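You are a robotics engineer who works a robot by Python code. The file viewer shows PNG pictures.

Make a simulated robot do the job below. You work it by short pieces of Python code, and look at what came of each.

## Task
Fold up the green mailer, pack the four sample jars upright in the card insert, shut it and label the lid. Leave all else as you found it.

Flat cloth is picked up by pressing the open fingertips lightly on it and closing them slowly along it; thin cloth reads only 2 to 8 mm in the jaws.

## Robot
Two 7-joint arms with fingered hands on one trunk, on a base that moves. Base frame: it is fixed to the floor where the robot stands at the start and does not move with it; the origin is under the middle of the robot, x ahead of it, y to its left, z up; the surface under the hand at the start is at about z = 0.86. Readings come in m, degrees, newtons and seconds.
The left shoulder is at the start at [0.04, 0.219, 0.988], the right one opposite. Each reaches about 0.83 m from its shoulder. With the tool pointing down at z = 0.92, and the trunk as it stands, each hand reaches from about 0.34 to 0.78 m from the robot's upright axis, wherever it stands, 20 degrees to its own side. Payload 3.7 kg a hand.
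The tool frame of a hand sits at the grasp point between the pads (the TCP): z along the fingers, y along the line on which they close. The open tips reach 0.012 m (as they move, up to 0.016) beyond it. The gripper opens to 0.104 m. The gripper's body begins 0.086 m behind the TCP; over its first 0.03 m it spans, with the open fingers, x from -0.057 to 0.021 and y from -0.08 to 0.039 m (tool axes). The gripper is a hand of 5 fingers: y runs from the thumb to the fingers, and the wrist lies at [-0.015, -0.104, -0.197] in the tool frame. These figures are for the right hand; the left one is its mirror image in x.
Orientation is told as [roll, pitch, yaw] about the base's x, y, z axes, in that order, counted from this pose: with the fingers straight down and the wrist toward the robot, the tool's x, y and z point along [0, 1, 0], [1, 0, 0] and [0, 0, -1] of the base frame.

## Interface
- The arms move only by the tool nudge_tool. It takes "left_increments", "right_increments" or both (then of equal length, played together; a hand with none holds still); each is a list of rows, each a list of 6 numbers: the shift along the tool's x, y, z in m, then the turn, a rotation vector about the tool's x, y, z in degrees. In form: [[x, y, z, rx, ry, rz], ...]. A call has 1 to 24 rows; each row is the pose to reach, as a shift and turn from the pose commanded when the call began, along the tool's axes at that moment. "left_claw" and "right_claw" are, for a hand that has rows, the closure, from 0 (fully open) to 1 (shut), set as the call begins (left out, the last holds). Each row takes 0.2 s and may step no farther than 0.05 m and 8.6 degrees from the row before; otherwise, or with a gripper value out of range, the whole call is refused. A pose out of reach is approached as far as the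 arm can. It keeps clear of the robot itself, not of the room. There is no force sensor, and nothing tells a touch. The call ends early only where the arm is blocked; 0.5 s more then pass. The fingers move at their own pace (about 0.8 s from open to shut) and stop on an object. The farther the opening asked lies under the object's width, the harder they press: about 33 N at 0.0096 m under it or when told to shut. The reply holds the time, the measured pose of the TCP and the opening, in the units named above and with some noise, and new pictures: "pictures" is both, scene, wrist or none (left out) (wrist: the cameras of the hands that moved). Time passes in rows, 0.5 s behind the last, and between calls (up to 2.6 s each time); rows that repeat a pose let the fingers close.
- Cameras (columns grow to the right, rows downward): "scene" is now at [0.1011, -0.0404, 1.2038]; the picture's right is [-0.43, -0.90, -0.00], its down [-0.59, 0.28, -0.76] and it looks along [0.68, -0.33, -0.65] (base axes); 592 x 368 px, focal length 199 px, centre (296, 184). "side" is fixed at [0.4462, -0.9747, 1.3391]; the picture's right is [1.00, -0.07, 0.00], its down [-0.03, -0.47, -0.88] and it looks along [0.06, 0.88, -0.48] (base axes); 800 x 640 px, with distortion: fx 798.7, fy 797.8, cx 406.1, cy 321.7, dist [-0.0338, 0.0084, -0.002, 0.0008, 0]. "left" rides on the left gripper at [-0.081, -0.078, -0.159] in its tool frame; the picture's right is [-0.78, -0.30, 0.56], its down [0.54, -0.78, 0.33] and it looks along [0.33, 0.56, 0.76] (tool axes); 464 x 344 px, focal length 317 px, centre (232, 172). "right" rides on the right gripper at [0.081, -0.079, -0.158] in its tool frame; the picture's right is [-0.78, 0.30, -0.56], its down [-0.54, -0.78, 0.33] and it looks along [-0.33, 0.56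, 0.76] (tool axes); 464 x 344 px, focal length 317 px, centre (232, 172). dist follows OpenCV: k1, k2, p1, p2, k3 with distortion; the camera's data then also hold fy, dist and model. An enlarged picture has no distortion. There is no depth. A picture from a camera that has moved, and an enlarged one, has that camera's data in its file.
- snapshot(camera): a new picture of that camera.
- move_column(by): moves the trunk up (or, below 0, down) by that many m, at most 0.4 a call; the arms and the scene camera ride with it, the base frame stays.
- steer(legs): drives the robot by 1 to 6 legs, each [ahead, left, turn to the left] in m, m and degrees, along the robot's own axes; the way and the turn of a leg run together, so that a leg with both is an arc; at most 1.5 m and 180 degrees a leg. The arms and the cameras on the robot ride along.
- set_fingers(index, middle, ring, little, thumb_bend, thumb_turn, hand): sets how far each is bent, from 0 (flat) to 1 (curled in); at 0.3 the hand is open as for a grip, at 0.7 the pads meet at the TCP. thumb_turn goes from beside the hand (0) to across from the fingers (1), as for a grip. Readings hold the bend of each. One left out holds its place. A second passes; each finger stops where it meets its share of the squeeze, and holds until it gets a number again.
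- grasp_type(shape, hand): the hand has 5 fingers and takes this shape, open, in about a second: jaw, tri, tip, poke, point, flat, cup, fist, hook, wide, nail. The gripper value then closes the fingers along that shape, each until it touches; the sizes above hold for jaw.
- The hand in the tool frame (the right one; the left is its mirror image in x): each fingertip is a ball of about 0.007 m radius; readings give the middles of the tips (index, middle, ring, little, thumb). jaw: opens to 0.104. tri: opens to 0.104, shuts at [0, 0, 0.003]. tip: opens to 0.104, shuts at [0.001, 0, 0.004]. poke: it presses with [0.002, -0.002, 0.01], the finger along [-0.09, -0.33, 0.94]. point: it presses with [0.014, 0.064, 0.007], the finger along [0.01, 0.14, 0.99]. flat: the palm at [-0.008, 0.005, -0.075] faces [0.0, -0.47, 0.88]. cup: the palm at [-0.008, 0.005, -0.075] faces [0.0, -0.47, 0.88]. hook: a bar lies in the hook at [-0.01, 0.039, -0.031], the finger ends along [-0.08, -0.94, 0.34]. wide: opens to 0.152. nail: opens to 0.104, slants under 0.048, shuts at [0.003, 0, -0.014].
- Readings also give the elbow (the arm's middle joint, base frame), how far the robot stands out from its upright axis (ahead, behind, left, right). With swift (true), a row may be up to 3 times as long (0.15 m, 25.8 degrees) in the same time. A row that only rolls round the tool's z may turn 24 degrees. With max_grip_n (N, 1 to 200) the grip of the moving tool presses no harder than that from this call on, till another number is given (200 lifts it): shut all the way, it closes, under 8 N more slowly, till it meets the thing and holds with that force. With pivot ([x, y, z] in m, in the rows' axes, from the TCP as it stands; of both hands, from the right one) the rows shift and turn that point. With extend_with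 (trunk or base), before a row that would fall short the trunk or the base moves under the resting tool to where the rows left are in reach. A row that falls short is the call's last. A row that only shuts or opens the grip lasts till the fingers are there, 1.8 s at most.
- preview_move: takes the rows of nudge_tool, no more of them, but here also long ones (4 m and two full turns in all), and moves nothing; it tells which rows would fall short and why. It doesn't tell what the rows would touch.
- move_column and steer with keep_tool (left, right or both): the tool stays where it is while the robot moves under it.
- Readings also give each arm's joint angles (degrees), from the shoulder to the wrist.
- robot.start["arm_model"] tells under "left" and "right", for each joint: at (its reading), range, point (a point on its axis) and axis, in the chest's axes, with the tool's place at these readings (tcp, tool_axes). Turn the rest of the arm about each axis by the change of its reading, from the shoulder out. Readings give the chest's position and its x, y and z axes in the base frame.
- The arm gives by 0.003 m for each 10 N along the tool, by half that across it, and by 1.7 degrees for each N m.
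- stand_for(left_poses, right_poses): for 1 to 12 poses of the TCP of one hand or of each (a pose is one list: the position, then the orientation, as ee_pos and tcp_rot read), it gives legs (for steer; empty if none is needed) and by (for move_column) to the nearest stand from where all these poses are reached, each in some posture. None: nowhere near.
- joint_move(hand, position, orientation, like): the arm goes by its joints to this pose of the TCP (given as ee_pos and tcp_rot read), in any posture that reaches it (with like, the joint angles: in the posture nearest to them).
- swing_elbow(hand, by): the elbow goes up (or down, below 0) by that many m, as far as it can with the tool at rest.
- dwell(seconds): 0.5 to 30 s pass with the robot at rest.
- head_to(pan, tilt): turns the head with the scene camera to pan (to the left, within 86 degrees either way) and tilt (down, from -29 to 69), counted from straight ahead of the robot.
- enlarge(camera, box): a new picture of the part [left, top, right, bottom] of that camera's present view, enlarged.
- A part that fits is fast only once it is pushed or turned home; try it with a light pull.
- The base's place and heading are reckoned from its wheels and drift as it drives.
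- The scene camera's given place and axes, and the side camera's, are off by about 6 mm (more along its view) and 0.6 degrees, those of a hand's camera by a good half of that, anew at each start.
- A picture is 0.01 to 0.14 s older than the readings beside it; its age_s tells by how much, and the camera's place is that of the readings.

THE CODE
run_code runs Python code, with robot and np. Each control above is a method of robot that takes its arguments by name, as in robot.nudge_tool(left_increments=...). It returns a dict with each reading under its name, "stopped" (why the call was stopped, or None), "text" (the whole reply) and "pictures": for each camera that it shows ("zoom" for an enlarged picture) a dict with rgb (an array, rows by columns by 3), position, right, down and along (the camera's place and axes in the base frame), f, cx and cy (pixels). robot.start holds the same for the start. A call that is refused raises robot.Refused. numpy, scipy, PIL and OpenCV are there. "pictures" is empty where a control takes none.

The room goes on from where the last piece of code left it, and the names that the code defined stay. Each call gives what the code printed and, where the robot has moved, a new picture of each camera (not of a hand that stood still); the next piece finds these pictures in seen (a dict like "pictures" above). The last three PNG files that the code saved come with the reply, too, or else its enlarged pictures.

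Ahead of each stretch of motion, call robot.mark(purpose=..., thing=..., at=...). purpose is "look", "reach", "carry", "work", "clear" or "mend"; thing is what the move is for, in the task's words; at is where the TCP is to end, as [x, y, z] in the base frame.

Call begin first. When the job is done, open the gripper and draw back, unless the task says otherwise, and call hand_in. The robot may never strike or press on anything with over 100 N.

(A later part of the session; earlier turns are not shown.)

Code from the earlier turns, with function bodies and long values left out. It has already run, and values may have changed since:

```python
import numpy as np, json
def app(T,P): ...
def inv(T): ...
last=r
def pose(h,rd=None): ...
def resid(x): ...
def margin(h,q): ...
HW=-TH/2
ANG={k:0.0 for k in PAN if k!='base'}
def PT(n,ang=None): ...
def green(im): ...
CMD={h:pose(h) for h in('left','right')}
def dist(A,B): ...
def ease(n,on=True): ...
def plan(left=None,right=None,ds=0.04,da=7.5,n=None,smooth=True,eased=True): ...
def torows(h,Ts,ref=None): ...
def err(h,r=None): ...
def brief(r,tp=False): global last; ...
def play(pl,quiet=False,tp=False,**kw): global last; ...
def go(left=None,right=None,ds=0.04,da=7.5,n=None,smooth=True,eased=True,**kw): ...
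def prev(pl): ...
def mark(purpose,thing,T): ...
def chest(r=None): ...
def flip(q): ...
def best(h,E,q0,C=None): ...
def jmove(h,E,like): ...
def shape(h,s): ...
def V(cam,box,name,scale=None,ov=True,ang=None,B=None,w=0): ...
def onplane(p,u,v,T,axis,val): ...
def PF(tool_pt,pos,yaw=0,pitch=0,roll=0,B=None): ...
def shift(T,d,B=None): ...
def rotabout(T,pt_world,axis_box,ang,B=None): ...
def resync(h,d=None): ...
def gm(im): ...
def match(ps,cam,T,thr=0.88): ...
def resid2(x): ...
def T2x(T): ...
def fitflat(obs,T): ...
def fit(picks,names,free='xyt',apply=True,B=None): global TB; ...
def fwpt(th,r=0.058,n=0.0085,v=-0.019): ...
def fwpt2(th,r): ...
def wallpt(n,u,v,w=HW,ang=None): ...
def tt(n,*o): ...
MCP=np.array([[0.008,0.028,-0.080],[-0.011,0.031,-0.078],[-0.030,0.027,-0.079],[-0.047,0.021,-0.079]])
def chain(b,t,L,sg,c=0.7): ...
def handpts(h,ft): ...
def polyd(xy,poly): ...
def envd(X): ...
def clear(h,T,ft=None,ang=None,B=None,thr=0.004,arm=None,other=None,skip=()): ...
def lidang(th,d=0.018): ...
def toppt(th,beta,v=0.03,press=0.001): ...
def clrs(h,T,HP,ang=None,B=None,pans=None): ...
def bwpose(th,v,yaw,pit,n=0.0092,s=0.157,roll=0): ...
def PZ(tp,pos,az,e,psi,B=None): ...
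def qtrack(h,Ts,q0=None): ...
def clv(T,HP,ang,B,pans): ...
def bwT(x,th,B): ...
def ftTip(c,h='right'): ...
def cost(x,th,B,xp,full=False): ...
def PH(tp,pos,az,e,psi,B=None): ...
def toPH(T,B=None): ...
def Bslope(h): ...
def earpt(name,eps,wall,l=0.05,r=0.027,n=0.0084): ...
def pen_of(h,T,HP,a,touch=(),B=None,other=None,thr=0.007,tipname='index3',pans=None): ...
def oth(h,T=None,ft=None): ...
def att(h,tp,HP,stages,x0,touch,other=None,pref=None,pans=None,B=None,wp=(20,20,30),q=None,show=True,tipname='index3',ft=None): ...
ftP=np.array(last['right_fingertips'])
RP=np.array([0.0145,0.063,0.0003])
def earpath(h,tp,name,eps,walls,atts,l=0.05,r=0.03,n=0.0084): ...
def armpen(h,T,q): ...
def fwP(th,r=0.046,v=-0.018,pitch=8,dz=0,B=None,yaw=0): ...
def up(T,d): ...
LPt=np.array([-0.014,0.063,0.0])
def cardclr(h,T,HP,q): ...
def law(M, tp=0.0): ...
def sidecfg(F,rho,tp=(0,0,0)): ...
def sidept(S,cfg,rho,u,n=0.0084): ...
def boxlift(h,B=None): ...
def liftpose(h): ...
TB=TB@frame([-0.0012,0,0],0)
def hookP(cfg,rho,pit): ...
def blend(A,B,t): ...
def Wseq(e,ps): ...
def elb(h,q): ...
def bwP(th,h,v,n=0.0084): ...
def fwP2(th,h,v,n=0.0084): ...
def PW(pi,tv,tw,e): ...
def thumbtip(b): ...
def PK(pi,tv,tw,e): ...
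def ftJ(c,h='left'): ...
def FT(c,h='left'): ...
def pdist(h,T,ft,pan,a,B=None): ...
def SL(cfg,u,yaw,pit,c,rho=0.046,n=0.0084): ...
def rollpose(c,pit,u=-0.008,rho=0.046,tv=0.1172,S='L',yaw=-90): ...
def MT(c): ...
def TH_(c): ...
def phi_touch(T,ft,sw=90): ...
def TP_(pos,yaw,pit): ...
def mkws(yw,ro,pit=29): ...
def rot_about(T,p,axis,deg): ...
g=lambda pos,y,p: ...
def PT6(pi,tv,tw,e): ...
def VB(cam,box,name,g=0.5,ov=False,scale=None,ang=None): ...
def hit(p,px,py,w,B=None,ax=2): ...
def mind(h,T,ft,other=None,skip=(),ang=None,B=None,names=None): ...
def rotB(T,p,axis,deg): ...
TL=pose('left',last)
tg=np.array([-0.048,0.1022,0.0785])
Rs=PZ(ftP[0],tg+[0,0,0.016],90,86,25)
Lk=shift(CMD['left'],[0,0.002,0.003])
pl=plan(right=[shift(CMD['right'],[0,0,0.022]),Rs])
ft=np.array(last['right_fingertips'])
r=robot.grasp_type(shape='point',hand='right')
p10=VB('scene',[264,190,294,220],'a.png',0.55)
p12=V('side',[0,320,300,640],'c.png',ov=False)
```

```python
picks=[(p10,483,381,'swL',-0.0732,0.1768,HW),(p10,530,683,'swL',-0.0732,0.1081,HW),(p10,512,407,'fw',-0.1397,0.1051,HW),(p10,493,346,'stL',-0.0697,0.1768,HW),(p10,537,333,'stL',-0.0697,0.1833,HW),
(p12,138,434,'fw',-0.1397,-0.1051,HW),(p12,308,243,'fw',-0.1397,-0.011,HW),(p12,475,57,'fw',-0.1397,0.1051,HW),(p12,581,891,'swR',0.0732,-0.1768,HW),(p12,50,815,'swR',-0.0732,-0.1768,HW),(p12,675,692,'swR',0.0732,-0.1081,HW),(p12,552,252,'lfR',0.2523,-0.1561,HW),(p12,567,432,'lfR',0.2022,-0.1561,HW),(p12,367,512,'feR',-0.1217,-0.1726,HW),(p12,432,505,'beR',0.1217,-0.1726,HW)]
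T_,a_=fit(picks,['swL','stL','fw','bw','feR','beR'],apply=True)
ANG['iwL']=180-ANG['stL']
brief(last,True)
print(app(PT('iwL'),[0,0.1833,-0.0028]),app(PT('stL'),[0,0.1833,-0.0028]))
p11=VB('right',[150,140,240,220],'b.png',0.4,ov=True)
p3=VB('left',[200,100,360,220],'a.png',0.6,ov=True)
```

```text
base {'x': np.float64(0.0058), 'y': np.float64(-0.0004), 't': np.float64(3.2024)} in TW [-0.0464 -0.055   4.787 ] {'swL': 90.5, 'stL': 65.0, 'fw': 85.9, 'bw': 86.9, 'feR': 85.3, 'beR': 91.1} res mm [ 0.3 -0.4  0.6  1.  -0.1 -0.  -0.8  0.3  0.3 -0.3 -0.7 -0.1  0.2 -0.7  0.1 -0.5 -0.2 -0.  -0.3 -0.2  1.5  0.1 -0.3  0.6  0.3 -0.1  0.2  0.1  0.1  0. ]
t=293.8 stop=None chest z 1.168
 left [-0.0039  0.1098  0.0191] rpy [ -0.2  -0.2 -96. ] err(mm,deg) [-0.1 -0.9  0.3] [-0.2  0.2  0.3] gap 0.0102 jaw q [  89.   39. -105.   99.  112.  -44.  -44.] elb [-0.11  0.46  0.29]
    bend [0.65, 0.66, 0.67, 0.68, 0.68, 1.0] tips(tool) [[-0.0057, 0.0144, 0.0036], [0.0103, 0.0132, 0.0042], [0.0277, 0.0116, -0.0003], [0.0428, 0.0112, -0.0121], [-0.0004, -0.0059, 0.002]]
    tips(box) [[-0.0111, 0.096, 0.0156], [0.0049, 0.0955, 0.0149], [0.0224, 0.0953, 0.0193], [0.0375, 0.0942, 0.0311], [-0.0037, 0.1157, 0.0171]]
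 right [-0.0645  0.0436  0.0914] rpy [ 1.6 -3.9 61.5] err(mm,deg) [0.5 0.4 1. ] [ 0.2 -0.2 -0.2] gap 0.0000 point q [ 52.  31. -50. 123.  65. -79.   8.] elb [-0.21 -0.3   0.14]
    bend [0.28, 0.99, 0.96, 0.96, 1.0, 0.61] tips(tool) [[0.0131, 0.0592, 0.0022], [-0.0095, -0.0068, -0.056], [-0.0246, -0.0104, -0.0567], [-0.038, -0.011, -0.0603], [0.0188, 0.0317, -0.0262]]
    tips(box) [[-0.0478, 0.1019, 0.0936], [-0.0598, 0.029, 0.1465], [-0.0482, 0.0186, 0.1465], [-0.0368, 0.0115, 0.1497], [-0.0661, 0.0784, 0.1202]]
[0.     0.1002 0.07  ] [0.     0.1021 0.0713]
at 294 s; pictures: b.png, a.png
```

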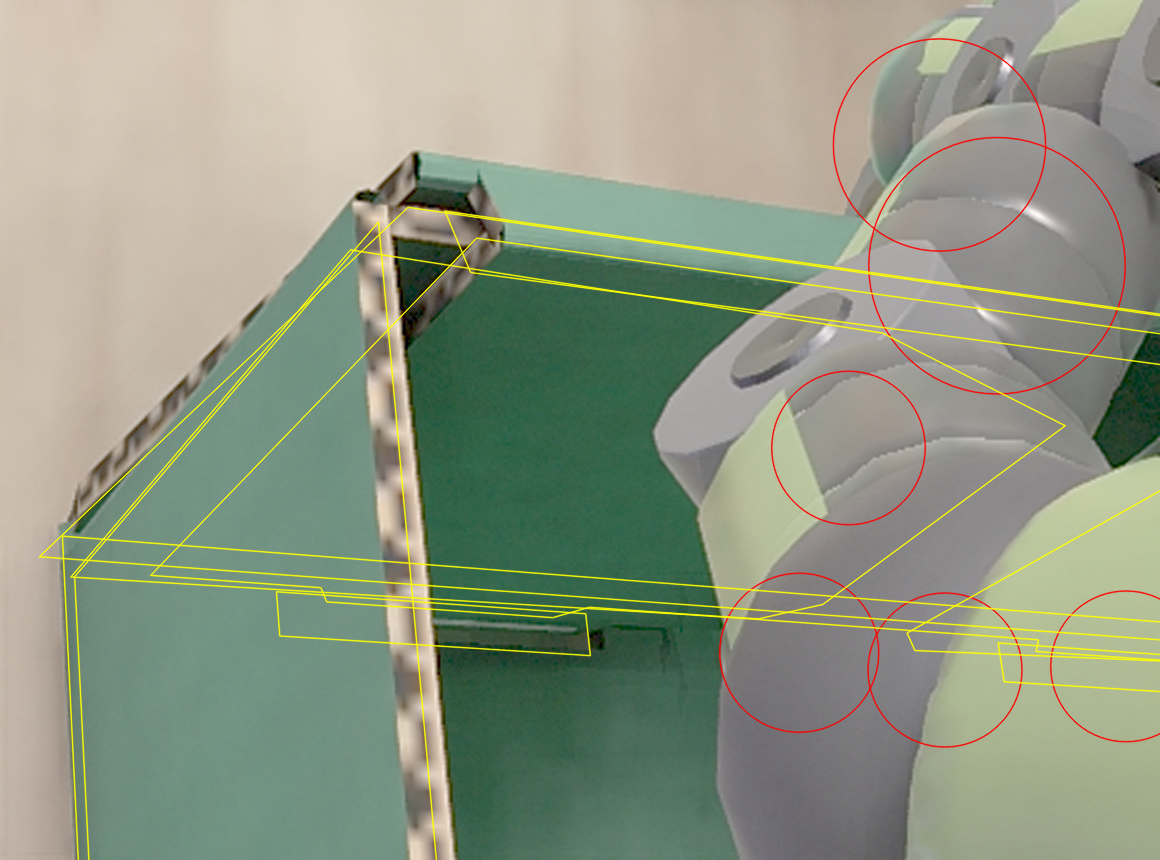

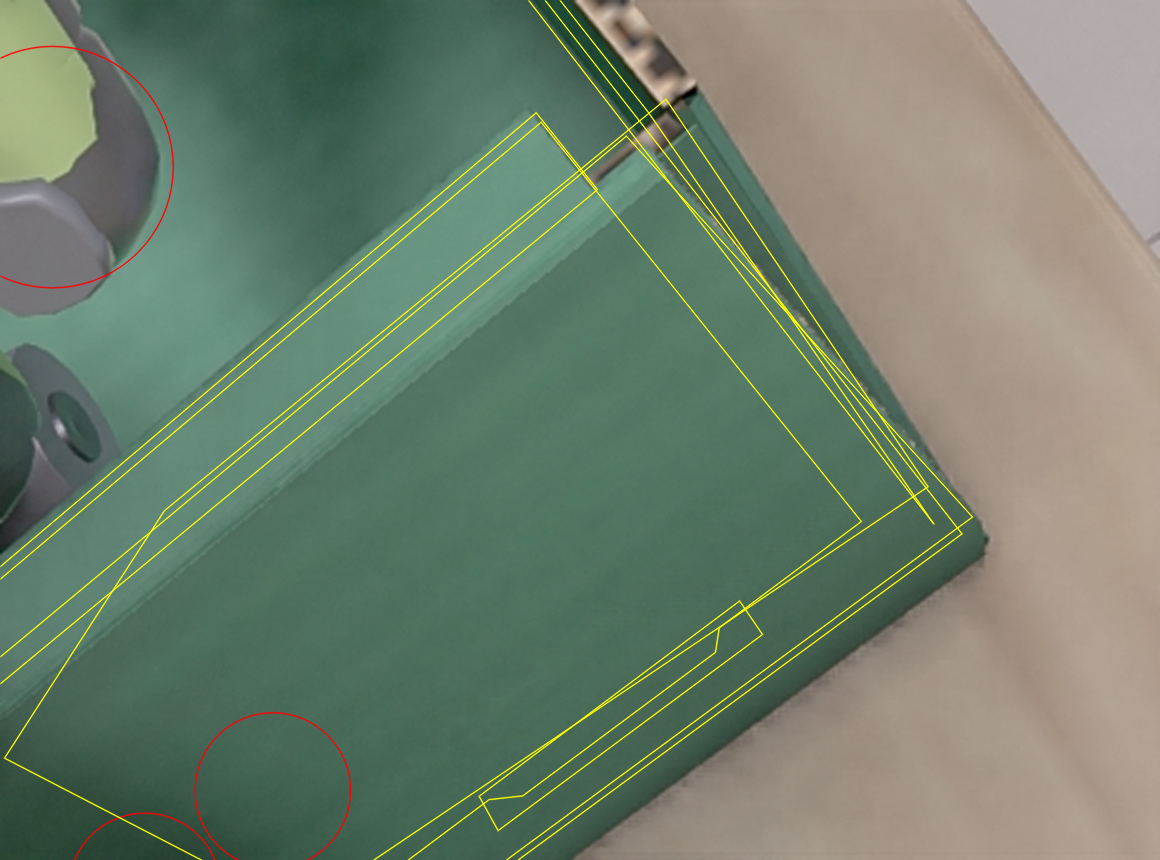

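```python
Rt=shift(CMD['right'],[0,0,-0.025]);Ll=shift(CMD['left'],[0,0,-0.004])
mark('work','mailer left inner wall tabs',Rt)
pl={'right':[shift(CMD['right'],[0,0,-d]) for d in (0.008,0.014,0.018,0.022,0.025)],'left':[shift(CMD['left'],[0,0,-d]) for d in (0,0,0.001,0.003,0.004)]}
play(pl,tp=True)
p10=VB('scene',[264,190,294,220],'a.png',0.55)
p11=VB('right',[150,110,250,220],'b.png',0.4)
p3=VB('left',[200,100,360,220],'c.png',0.6)
```

```text
t=295.3 stop=None chest z 1.169
 left [-0.0046  0.1103  0.0176] rpy [  0.   -0.1 -96.2] err(mm,deg) [-0.8 -0.3  2.8] [-0.1  0.   0.1] gap 0.0102 jaw q [  88.   38. -105.   99.  112.  -45.  -44.] elb [-0.11  0.46  0.3 ]
    bend [0.66, 0.67, 0.67, 0.68, 0.68, 1.0] tips(tool) [[-0.0063, 0.0126, 0.0025], [0.0093, 0.0115, 0.003], [0.0277, 0.0116, -0.0003], [0.0428, 0.0112, -0.0121], [-0.001, -0.0067, 0.0021]]
    tips(box) [[-0.0122, 0.0985, 0.0151], [0.0034, 0.0979, 0.0146], [0.0217, 0.0958, 0.0179], [0.0368, 0.0946, 0.0297], [-0.0048, 0.1171, 0.0155]]
 right [-0.0648  0.0424  0.0687] rpy [ 1.6 -4.4 61.6] err(mm,deg) [ 0.2 -0.9  3.3] [ 0.6 -0.4 -0.1] gap 0.0961 point q [ 48.  32. -51. 122.  63. -76.   5.] elb [-0.23 -0.31  0.13]
    bend [0.29, 1.0, 1.0, 1.0, 0.99, 0.87] tips(tool) [[0.0137, 0.0628, -0.0021], [-0.0099, -0.0068, -0.0569], [-0.0248, -0.0091, -0.062], [-0.0369, -0.0101, -0.0677], [0.0178, 0.0314, -0.0262]]
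    tips(box) [[-0.0471, 0.1038, 0.076], [-0.06, 0.0271, 0.1246], [-0.048, 0.0176, 0.1291], [-0.0379, 0.0106, 0.1344], [-0.0659, 0.0762, 0.0977]]
at 295 s; pictures: scene, right, side, a.png, b.png, c.png
```

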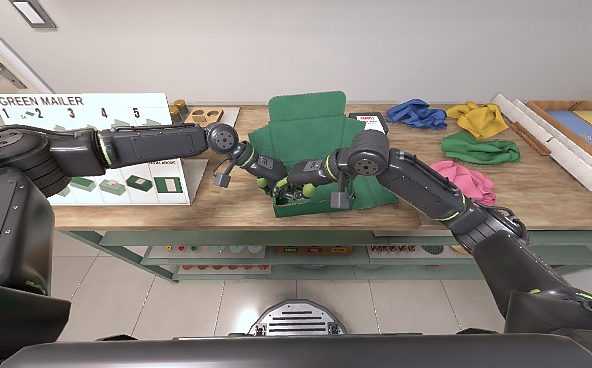

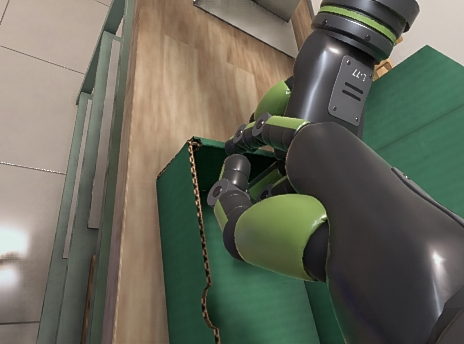

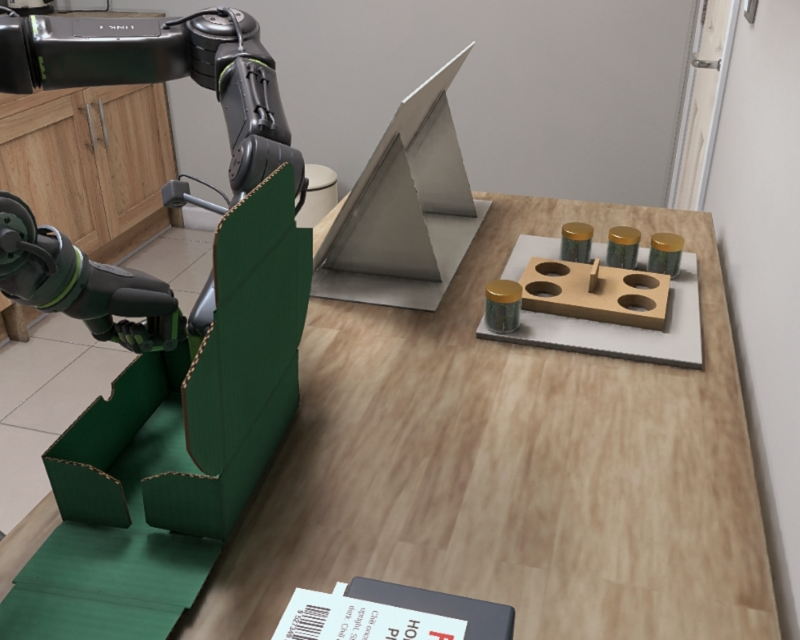

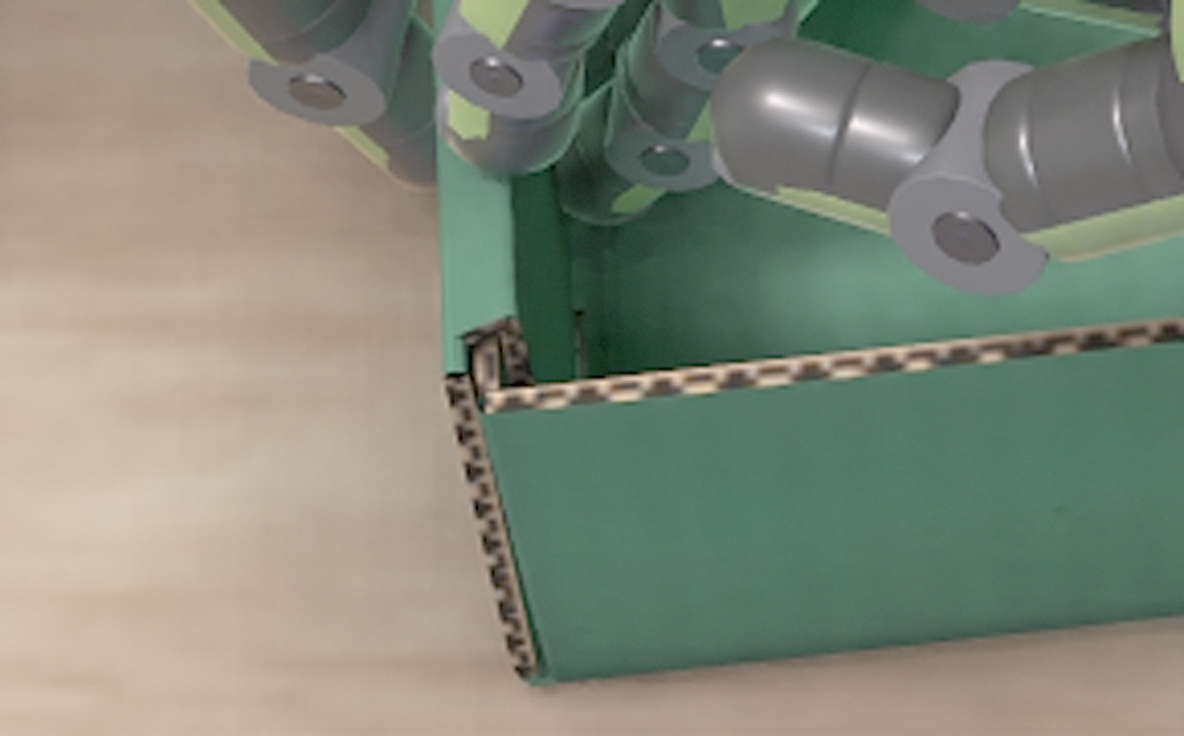

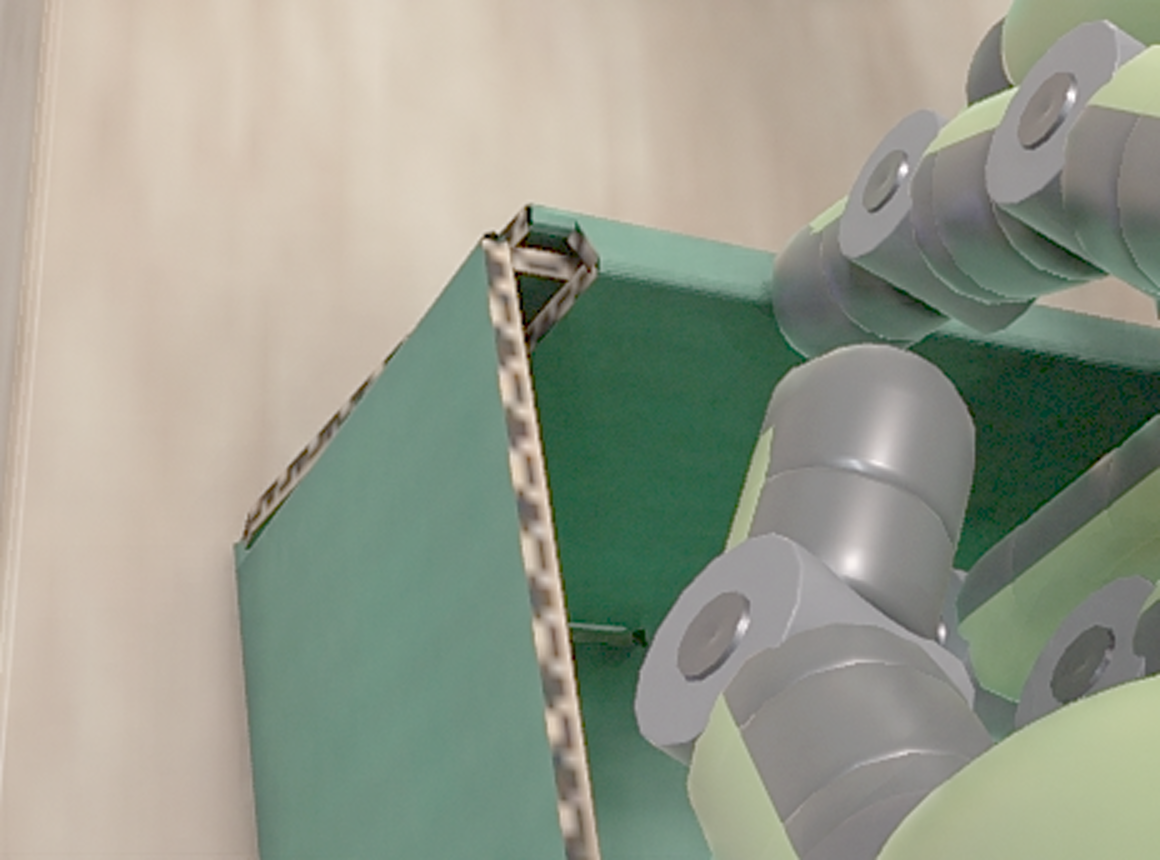

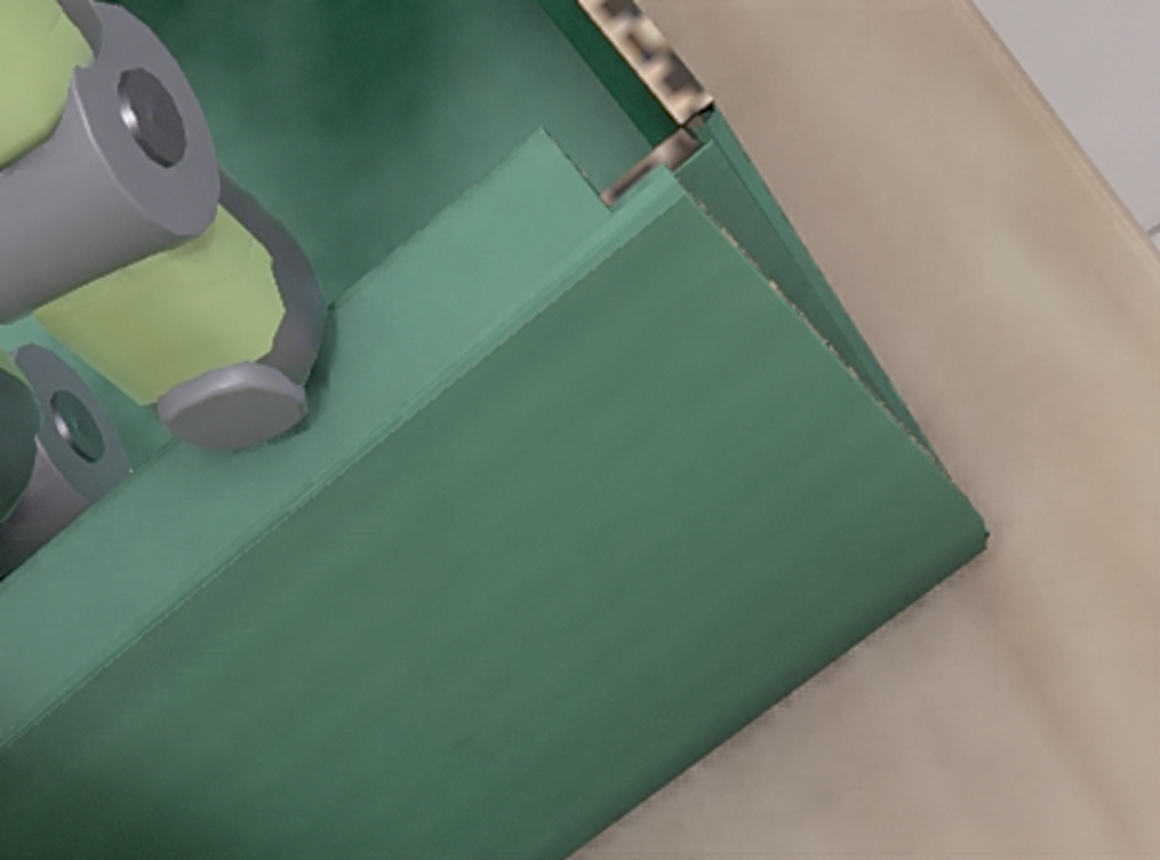

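```python
Ru=shift(CMD['right'],[0,-0.0055,-0.008])
mark('work','mailer left inner wall tabs',Ru)
go(right=[Ru],n=3,tp=True)
p10=VB('scene',[264,190,294,220],'a.png',0.55)
p11=VB('right',[150,110,250,220],'b.png',0.4)
p3=VB('left',[200,100,360,220],'c.png',0.6)
```

```text
t=296.4 stop=None chest z 1.169
 left [-0.0046  0.1104  0.0176] rpy [ -0.1  -0.1 -96. ] err(mm,deg) [-0.8 -0.2  2.8] [-0.1  0.1  0.3] gap 0.0099 jaw q [  88.   38. -105.   99.  112.  -45.  -44.] elb [-0.11  0.46  0.29]
    bend [0.66, 0.67, 0.67, 0.68, 0.68, 1.0] tips(tool) [[-0.0063, 0.0126, 0.0025], [0.0093, 0.0115, 0.003], [0.0277, 0.0116, -0.0003], [0.0428, 0.0112, -0.0121], [-0.001, -0.0067, 0.0021]]
    tips(box) [[-0.0122, 0.0985, 0.0151], [0.0034, 0.098, 0.0146], [0.0217, 0.096, 0.0179], [0.0368, 0.0948, 0.0296], [-0.0049, 0.1172, 0.0155]]
 right [-0.0644  0.0375  0.0655] rpy [ 1.9 -5.6 61.7] err(mm,deg) [ 0.5 -0.2  8.1] [ 1.8 -0.8 -0. ] gap 0.0000 point q [ 47.  34. -51. 122.  63. -74.   4.] elb [-0.23 -0.32  0.13]
    bend [0.25, 1.0, 1.0, 1.0, 0.99, 0.87] tips(tool) [[0.0151, 0.0672, -0.0021], [-0.0099, -0.0068, -0.0569], [-0.0248, -0.0091, -0.062], [-0.0369, -0.0101, -0.0677], [0.0178, 0.0314, -0.0262]]
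    tips(box) [[-0.0461, 0.1033, 0.0746], [-0.0599, 0.0211, 0.1211], [-0.0479, 0.0116, 0.1255], [-0.0378, 0.0044, 0.1306], [-0.0657, 0.0707, 0.0952]]
at 296 s; pictures: scene, right, side, a.png, b.png, c.png
```

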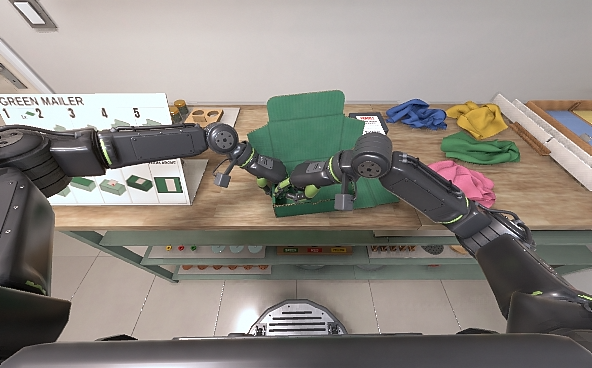

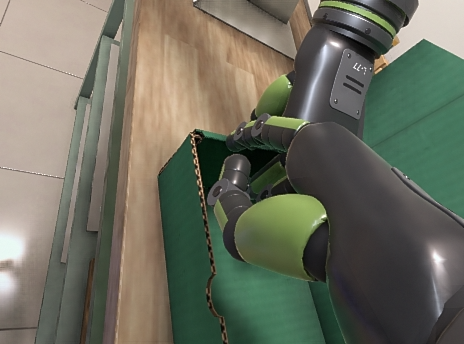

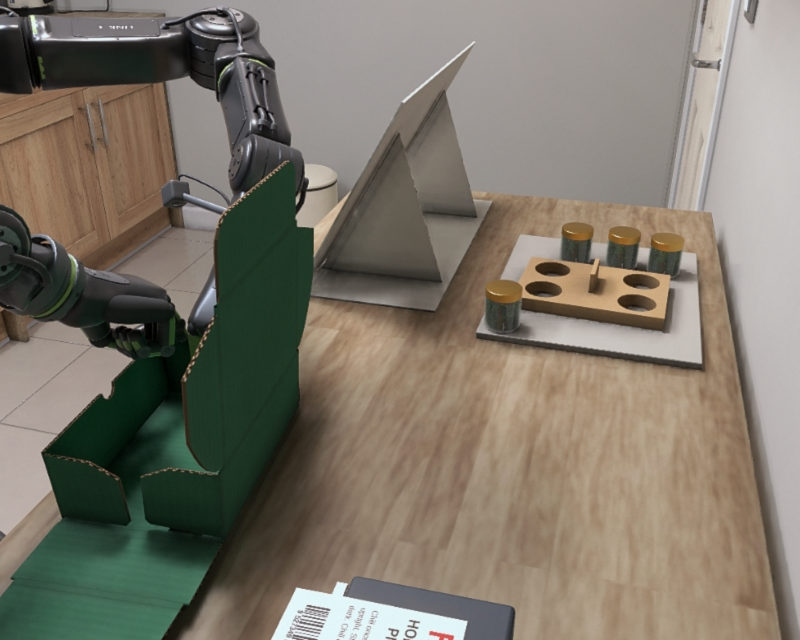

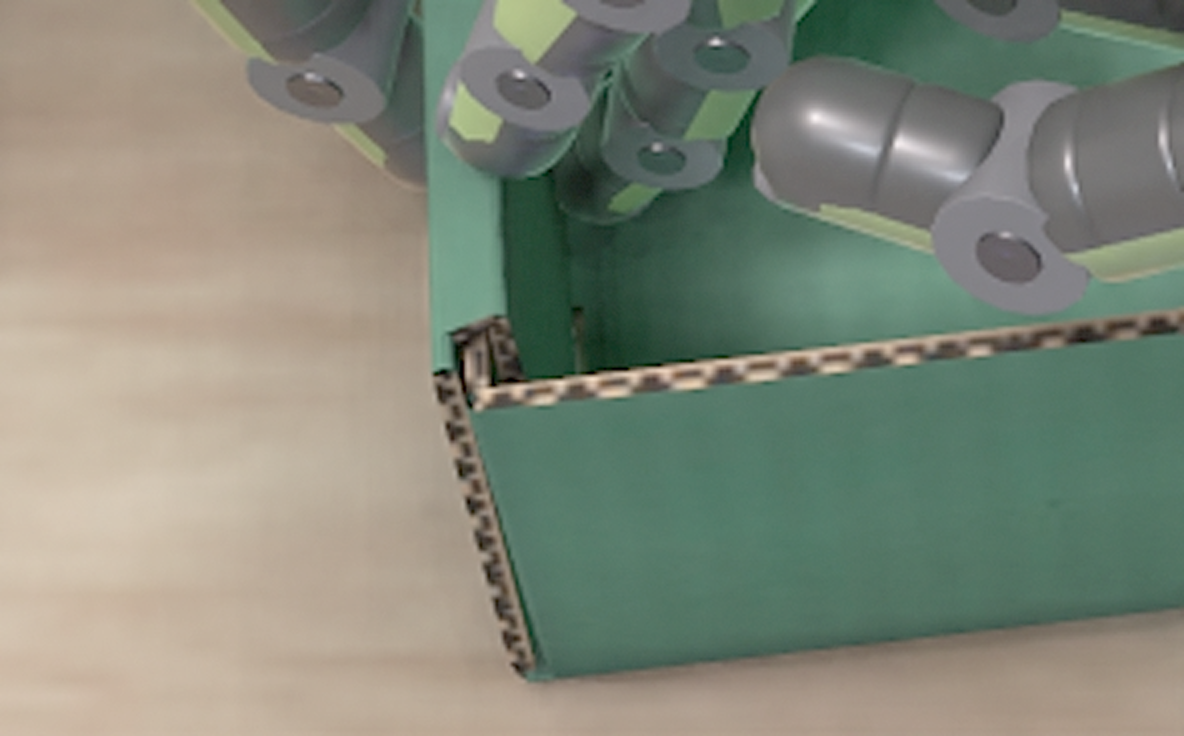

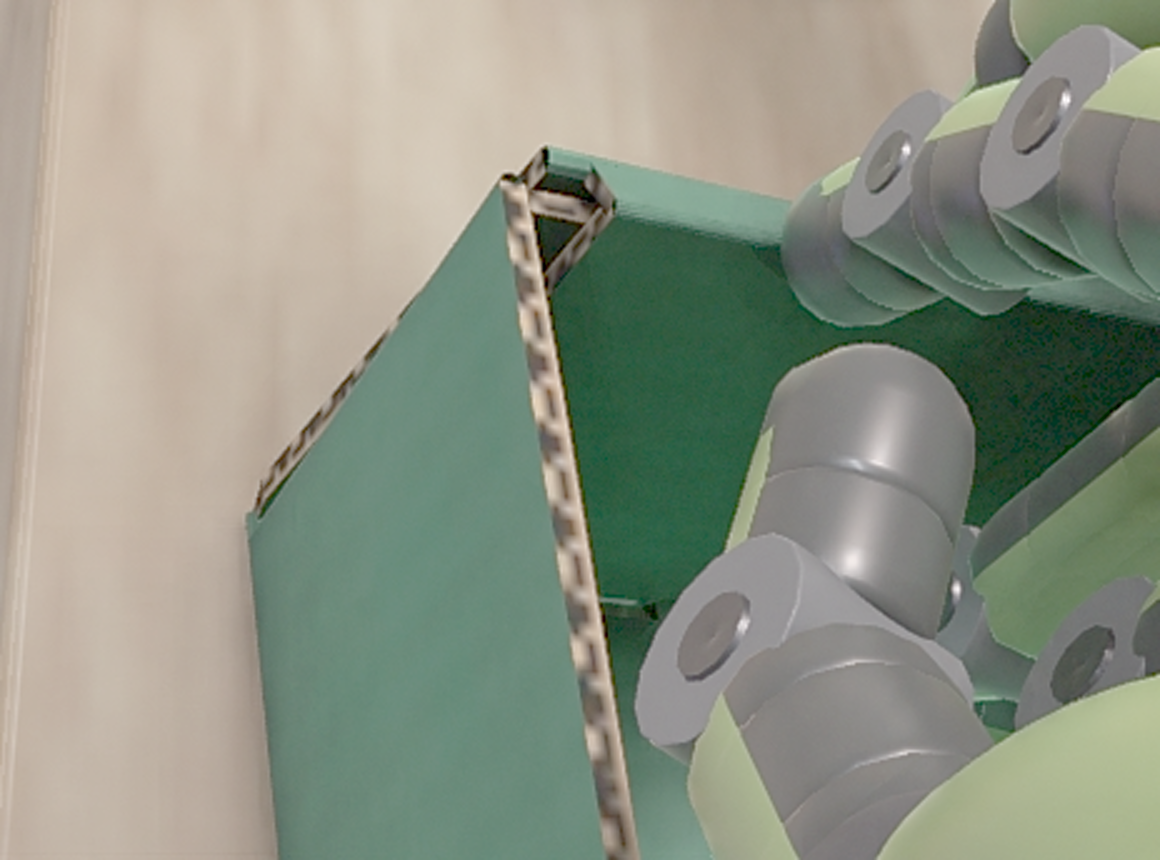

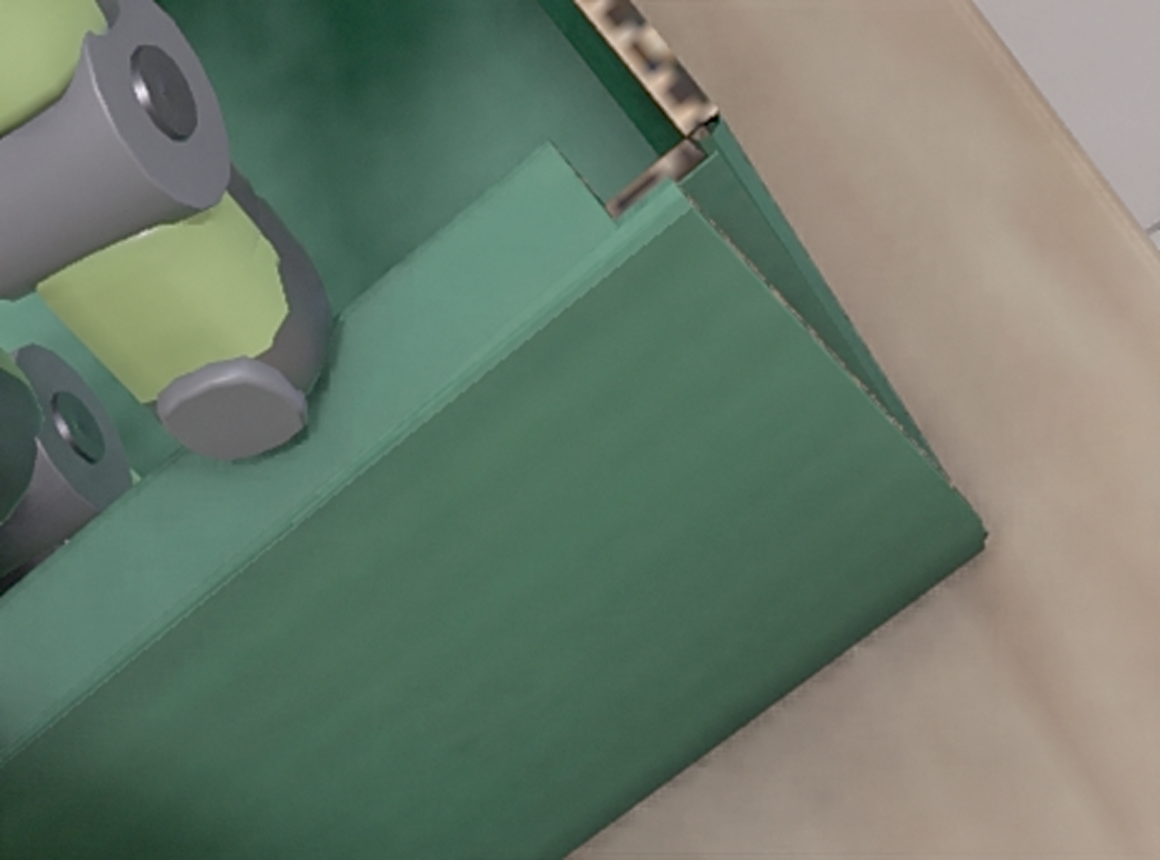

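```python
mark('work','mailer left inner wall tabs',CMD['right'])
go(left=[shift(CMD['left'],[0,0,0.001])],n=2,quiet=True,left_claw=1.0,max_grip_n=5)
Rv=shift(CMD['right'],[0,-0.003,-0.005])
go(right=[Rv],n=3,tp=True)
p10=VB('scene',[264,190,294,220],'a.png',0.55)
p11=VB('right',[150,110,250,220],'b.png',0.4)
p3=VB('left',[200,100,360,220],'c.png',0.6)
```

```text
t=298.5 stop=None chest z 1.169
 left [-0.0052  0.1106  0.0171] rpy [  0.1  -0.  -96.1] err(mm,deg) [-1.4 -0.   1.3] [-0.  -0.1  0.2] gap 0.0096 jaw q [  88.   38. -105.   99.  112.  -45.  -44.] elb [-0.11  0.46  0.29]
    bend [0.64, 0.65, 0.66, 0.68, 0.68, 1.0] tips(tool) [[-0.006, 0.015, 0.0043], [0.0096, 0.014, 0.0036], [0.0281, 0.0139, -0.0008], [0.0428, 0.0112, -0.0121], [-0.0005, -0.0062, 0.0014]]
    tips(box) [[-0.0127, 0.0963, 0.0128], [0.0029, 0.0956, 0.0135], [0.0213, 0.0938, 0.0179], [0.0362, 0.0949, 0.0293], [-0.005, 0.1168, 0.0157]]
 right [-0.0638  0.0364  0.0632] rpy [ 1.9 -6.7 61.8] err(mm,deg) [ 1.1  1.7 10.8] [ 2.8 -1.3  0.1] gap 0.0000 point q [ 46.  34. -50. 122.  64. -72.   3.] elb [-0.24 -0.32  0.13]
    bend [0.27, 1.0, 1.0, 1.0, 0.99, 0.87] tips(tool) [[0.0147, 0.0646, -0.0005], [-0.0099, -0.0068, -0.0569], [-0.0248, -0.0091, -0.062], [-0.0369, -0.0101, -0.0677], [0.0178, 0.0314, -0.0262]]
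    tips(box) [[-0.0465, 0.0998, 0.0717], [-0.0598, 0.0191, 0.1186], [-0.0478, 0.0095, 0.1229], [-0.0377, 0.0023, 0.128], [-0.0655, 0.0691, 0.0935]]
at 299 s; pictures: scene, side, a.png, b.png, c.png
```

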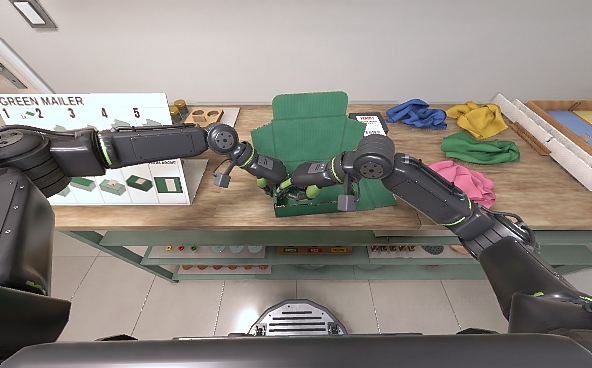

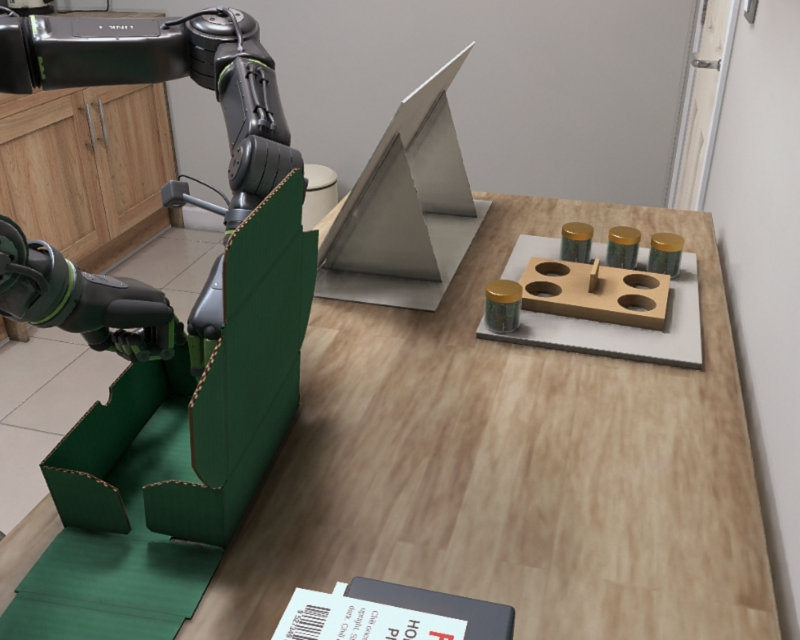

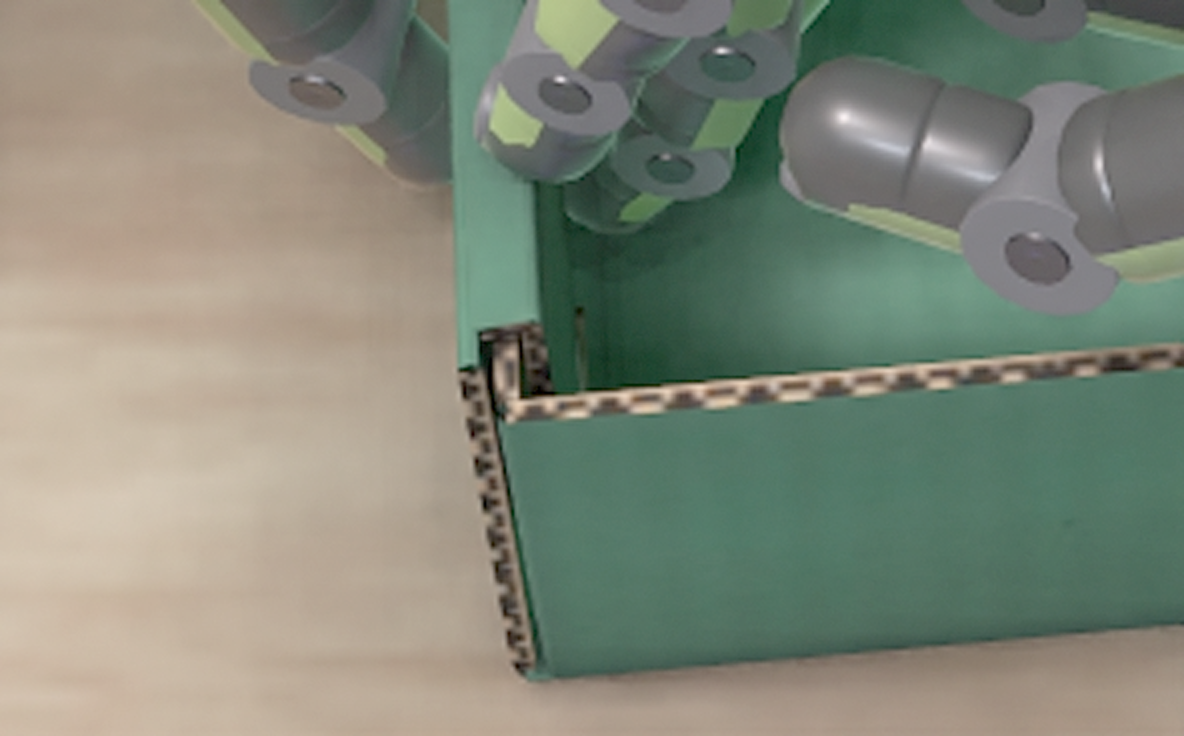

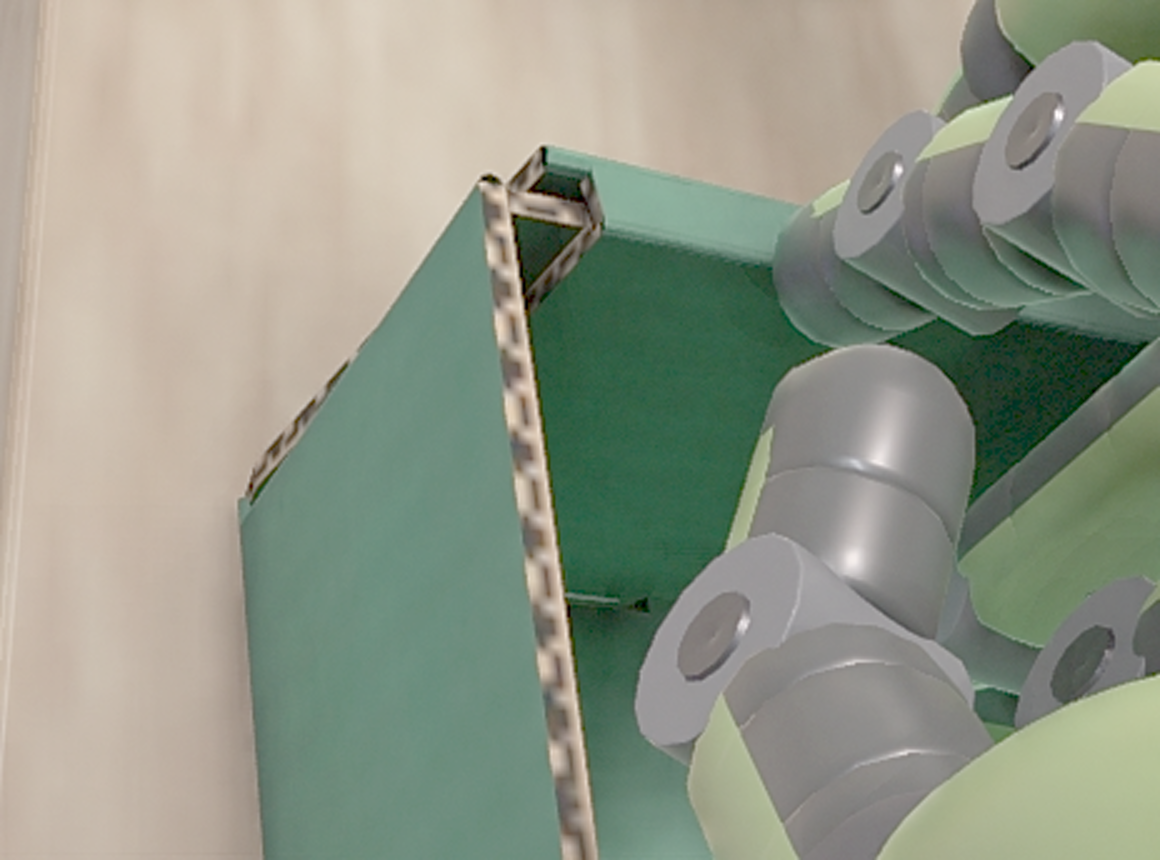

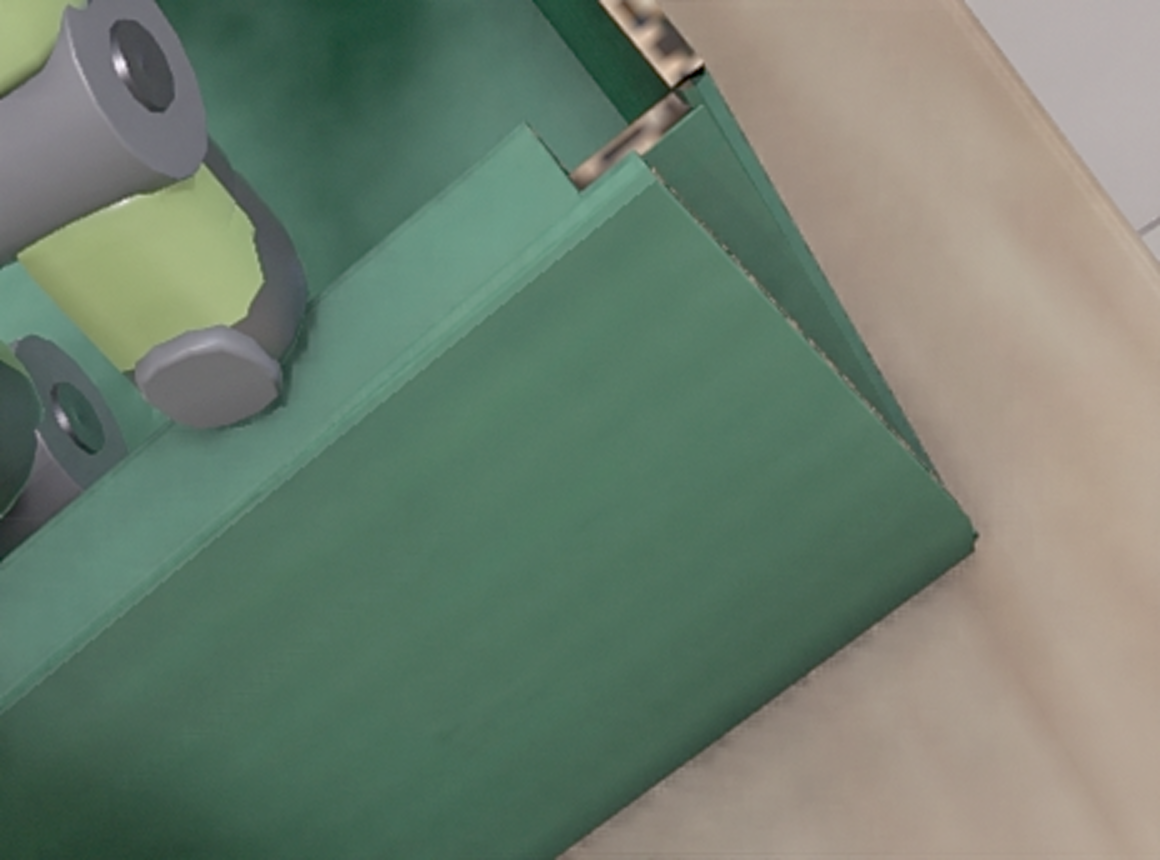

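```python
p12=V('side',[0,320,300,640],'c.png',ov=False)
p13=VB('right',[190,170,230,200],'b.png',0.35)
p14=VB('scene',[270,196,290,210],'a.png',0.5)
```

```text
at 299 s; pictures: c.png, b.png, a.png
```

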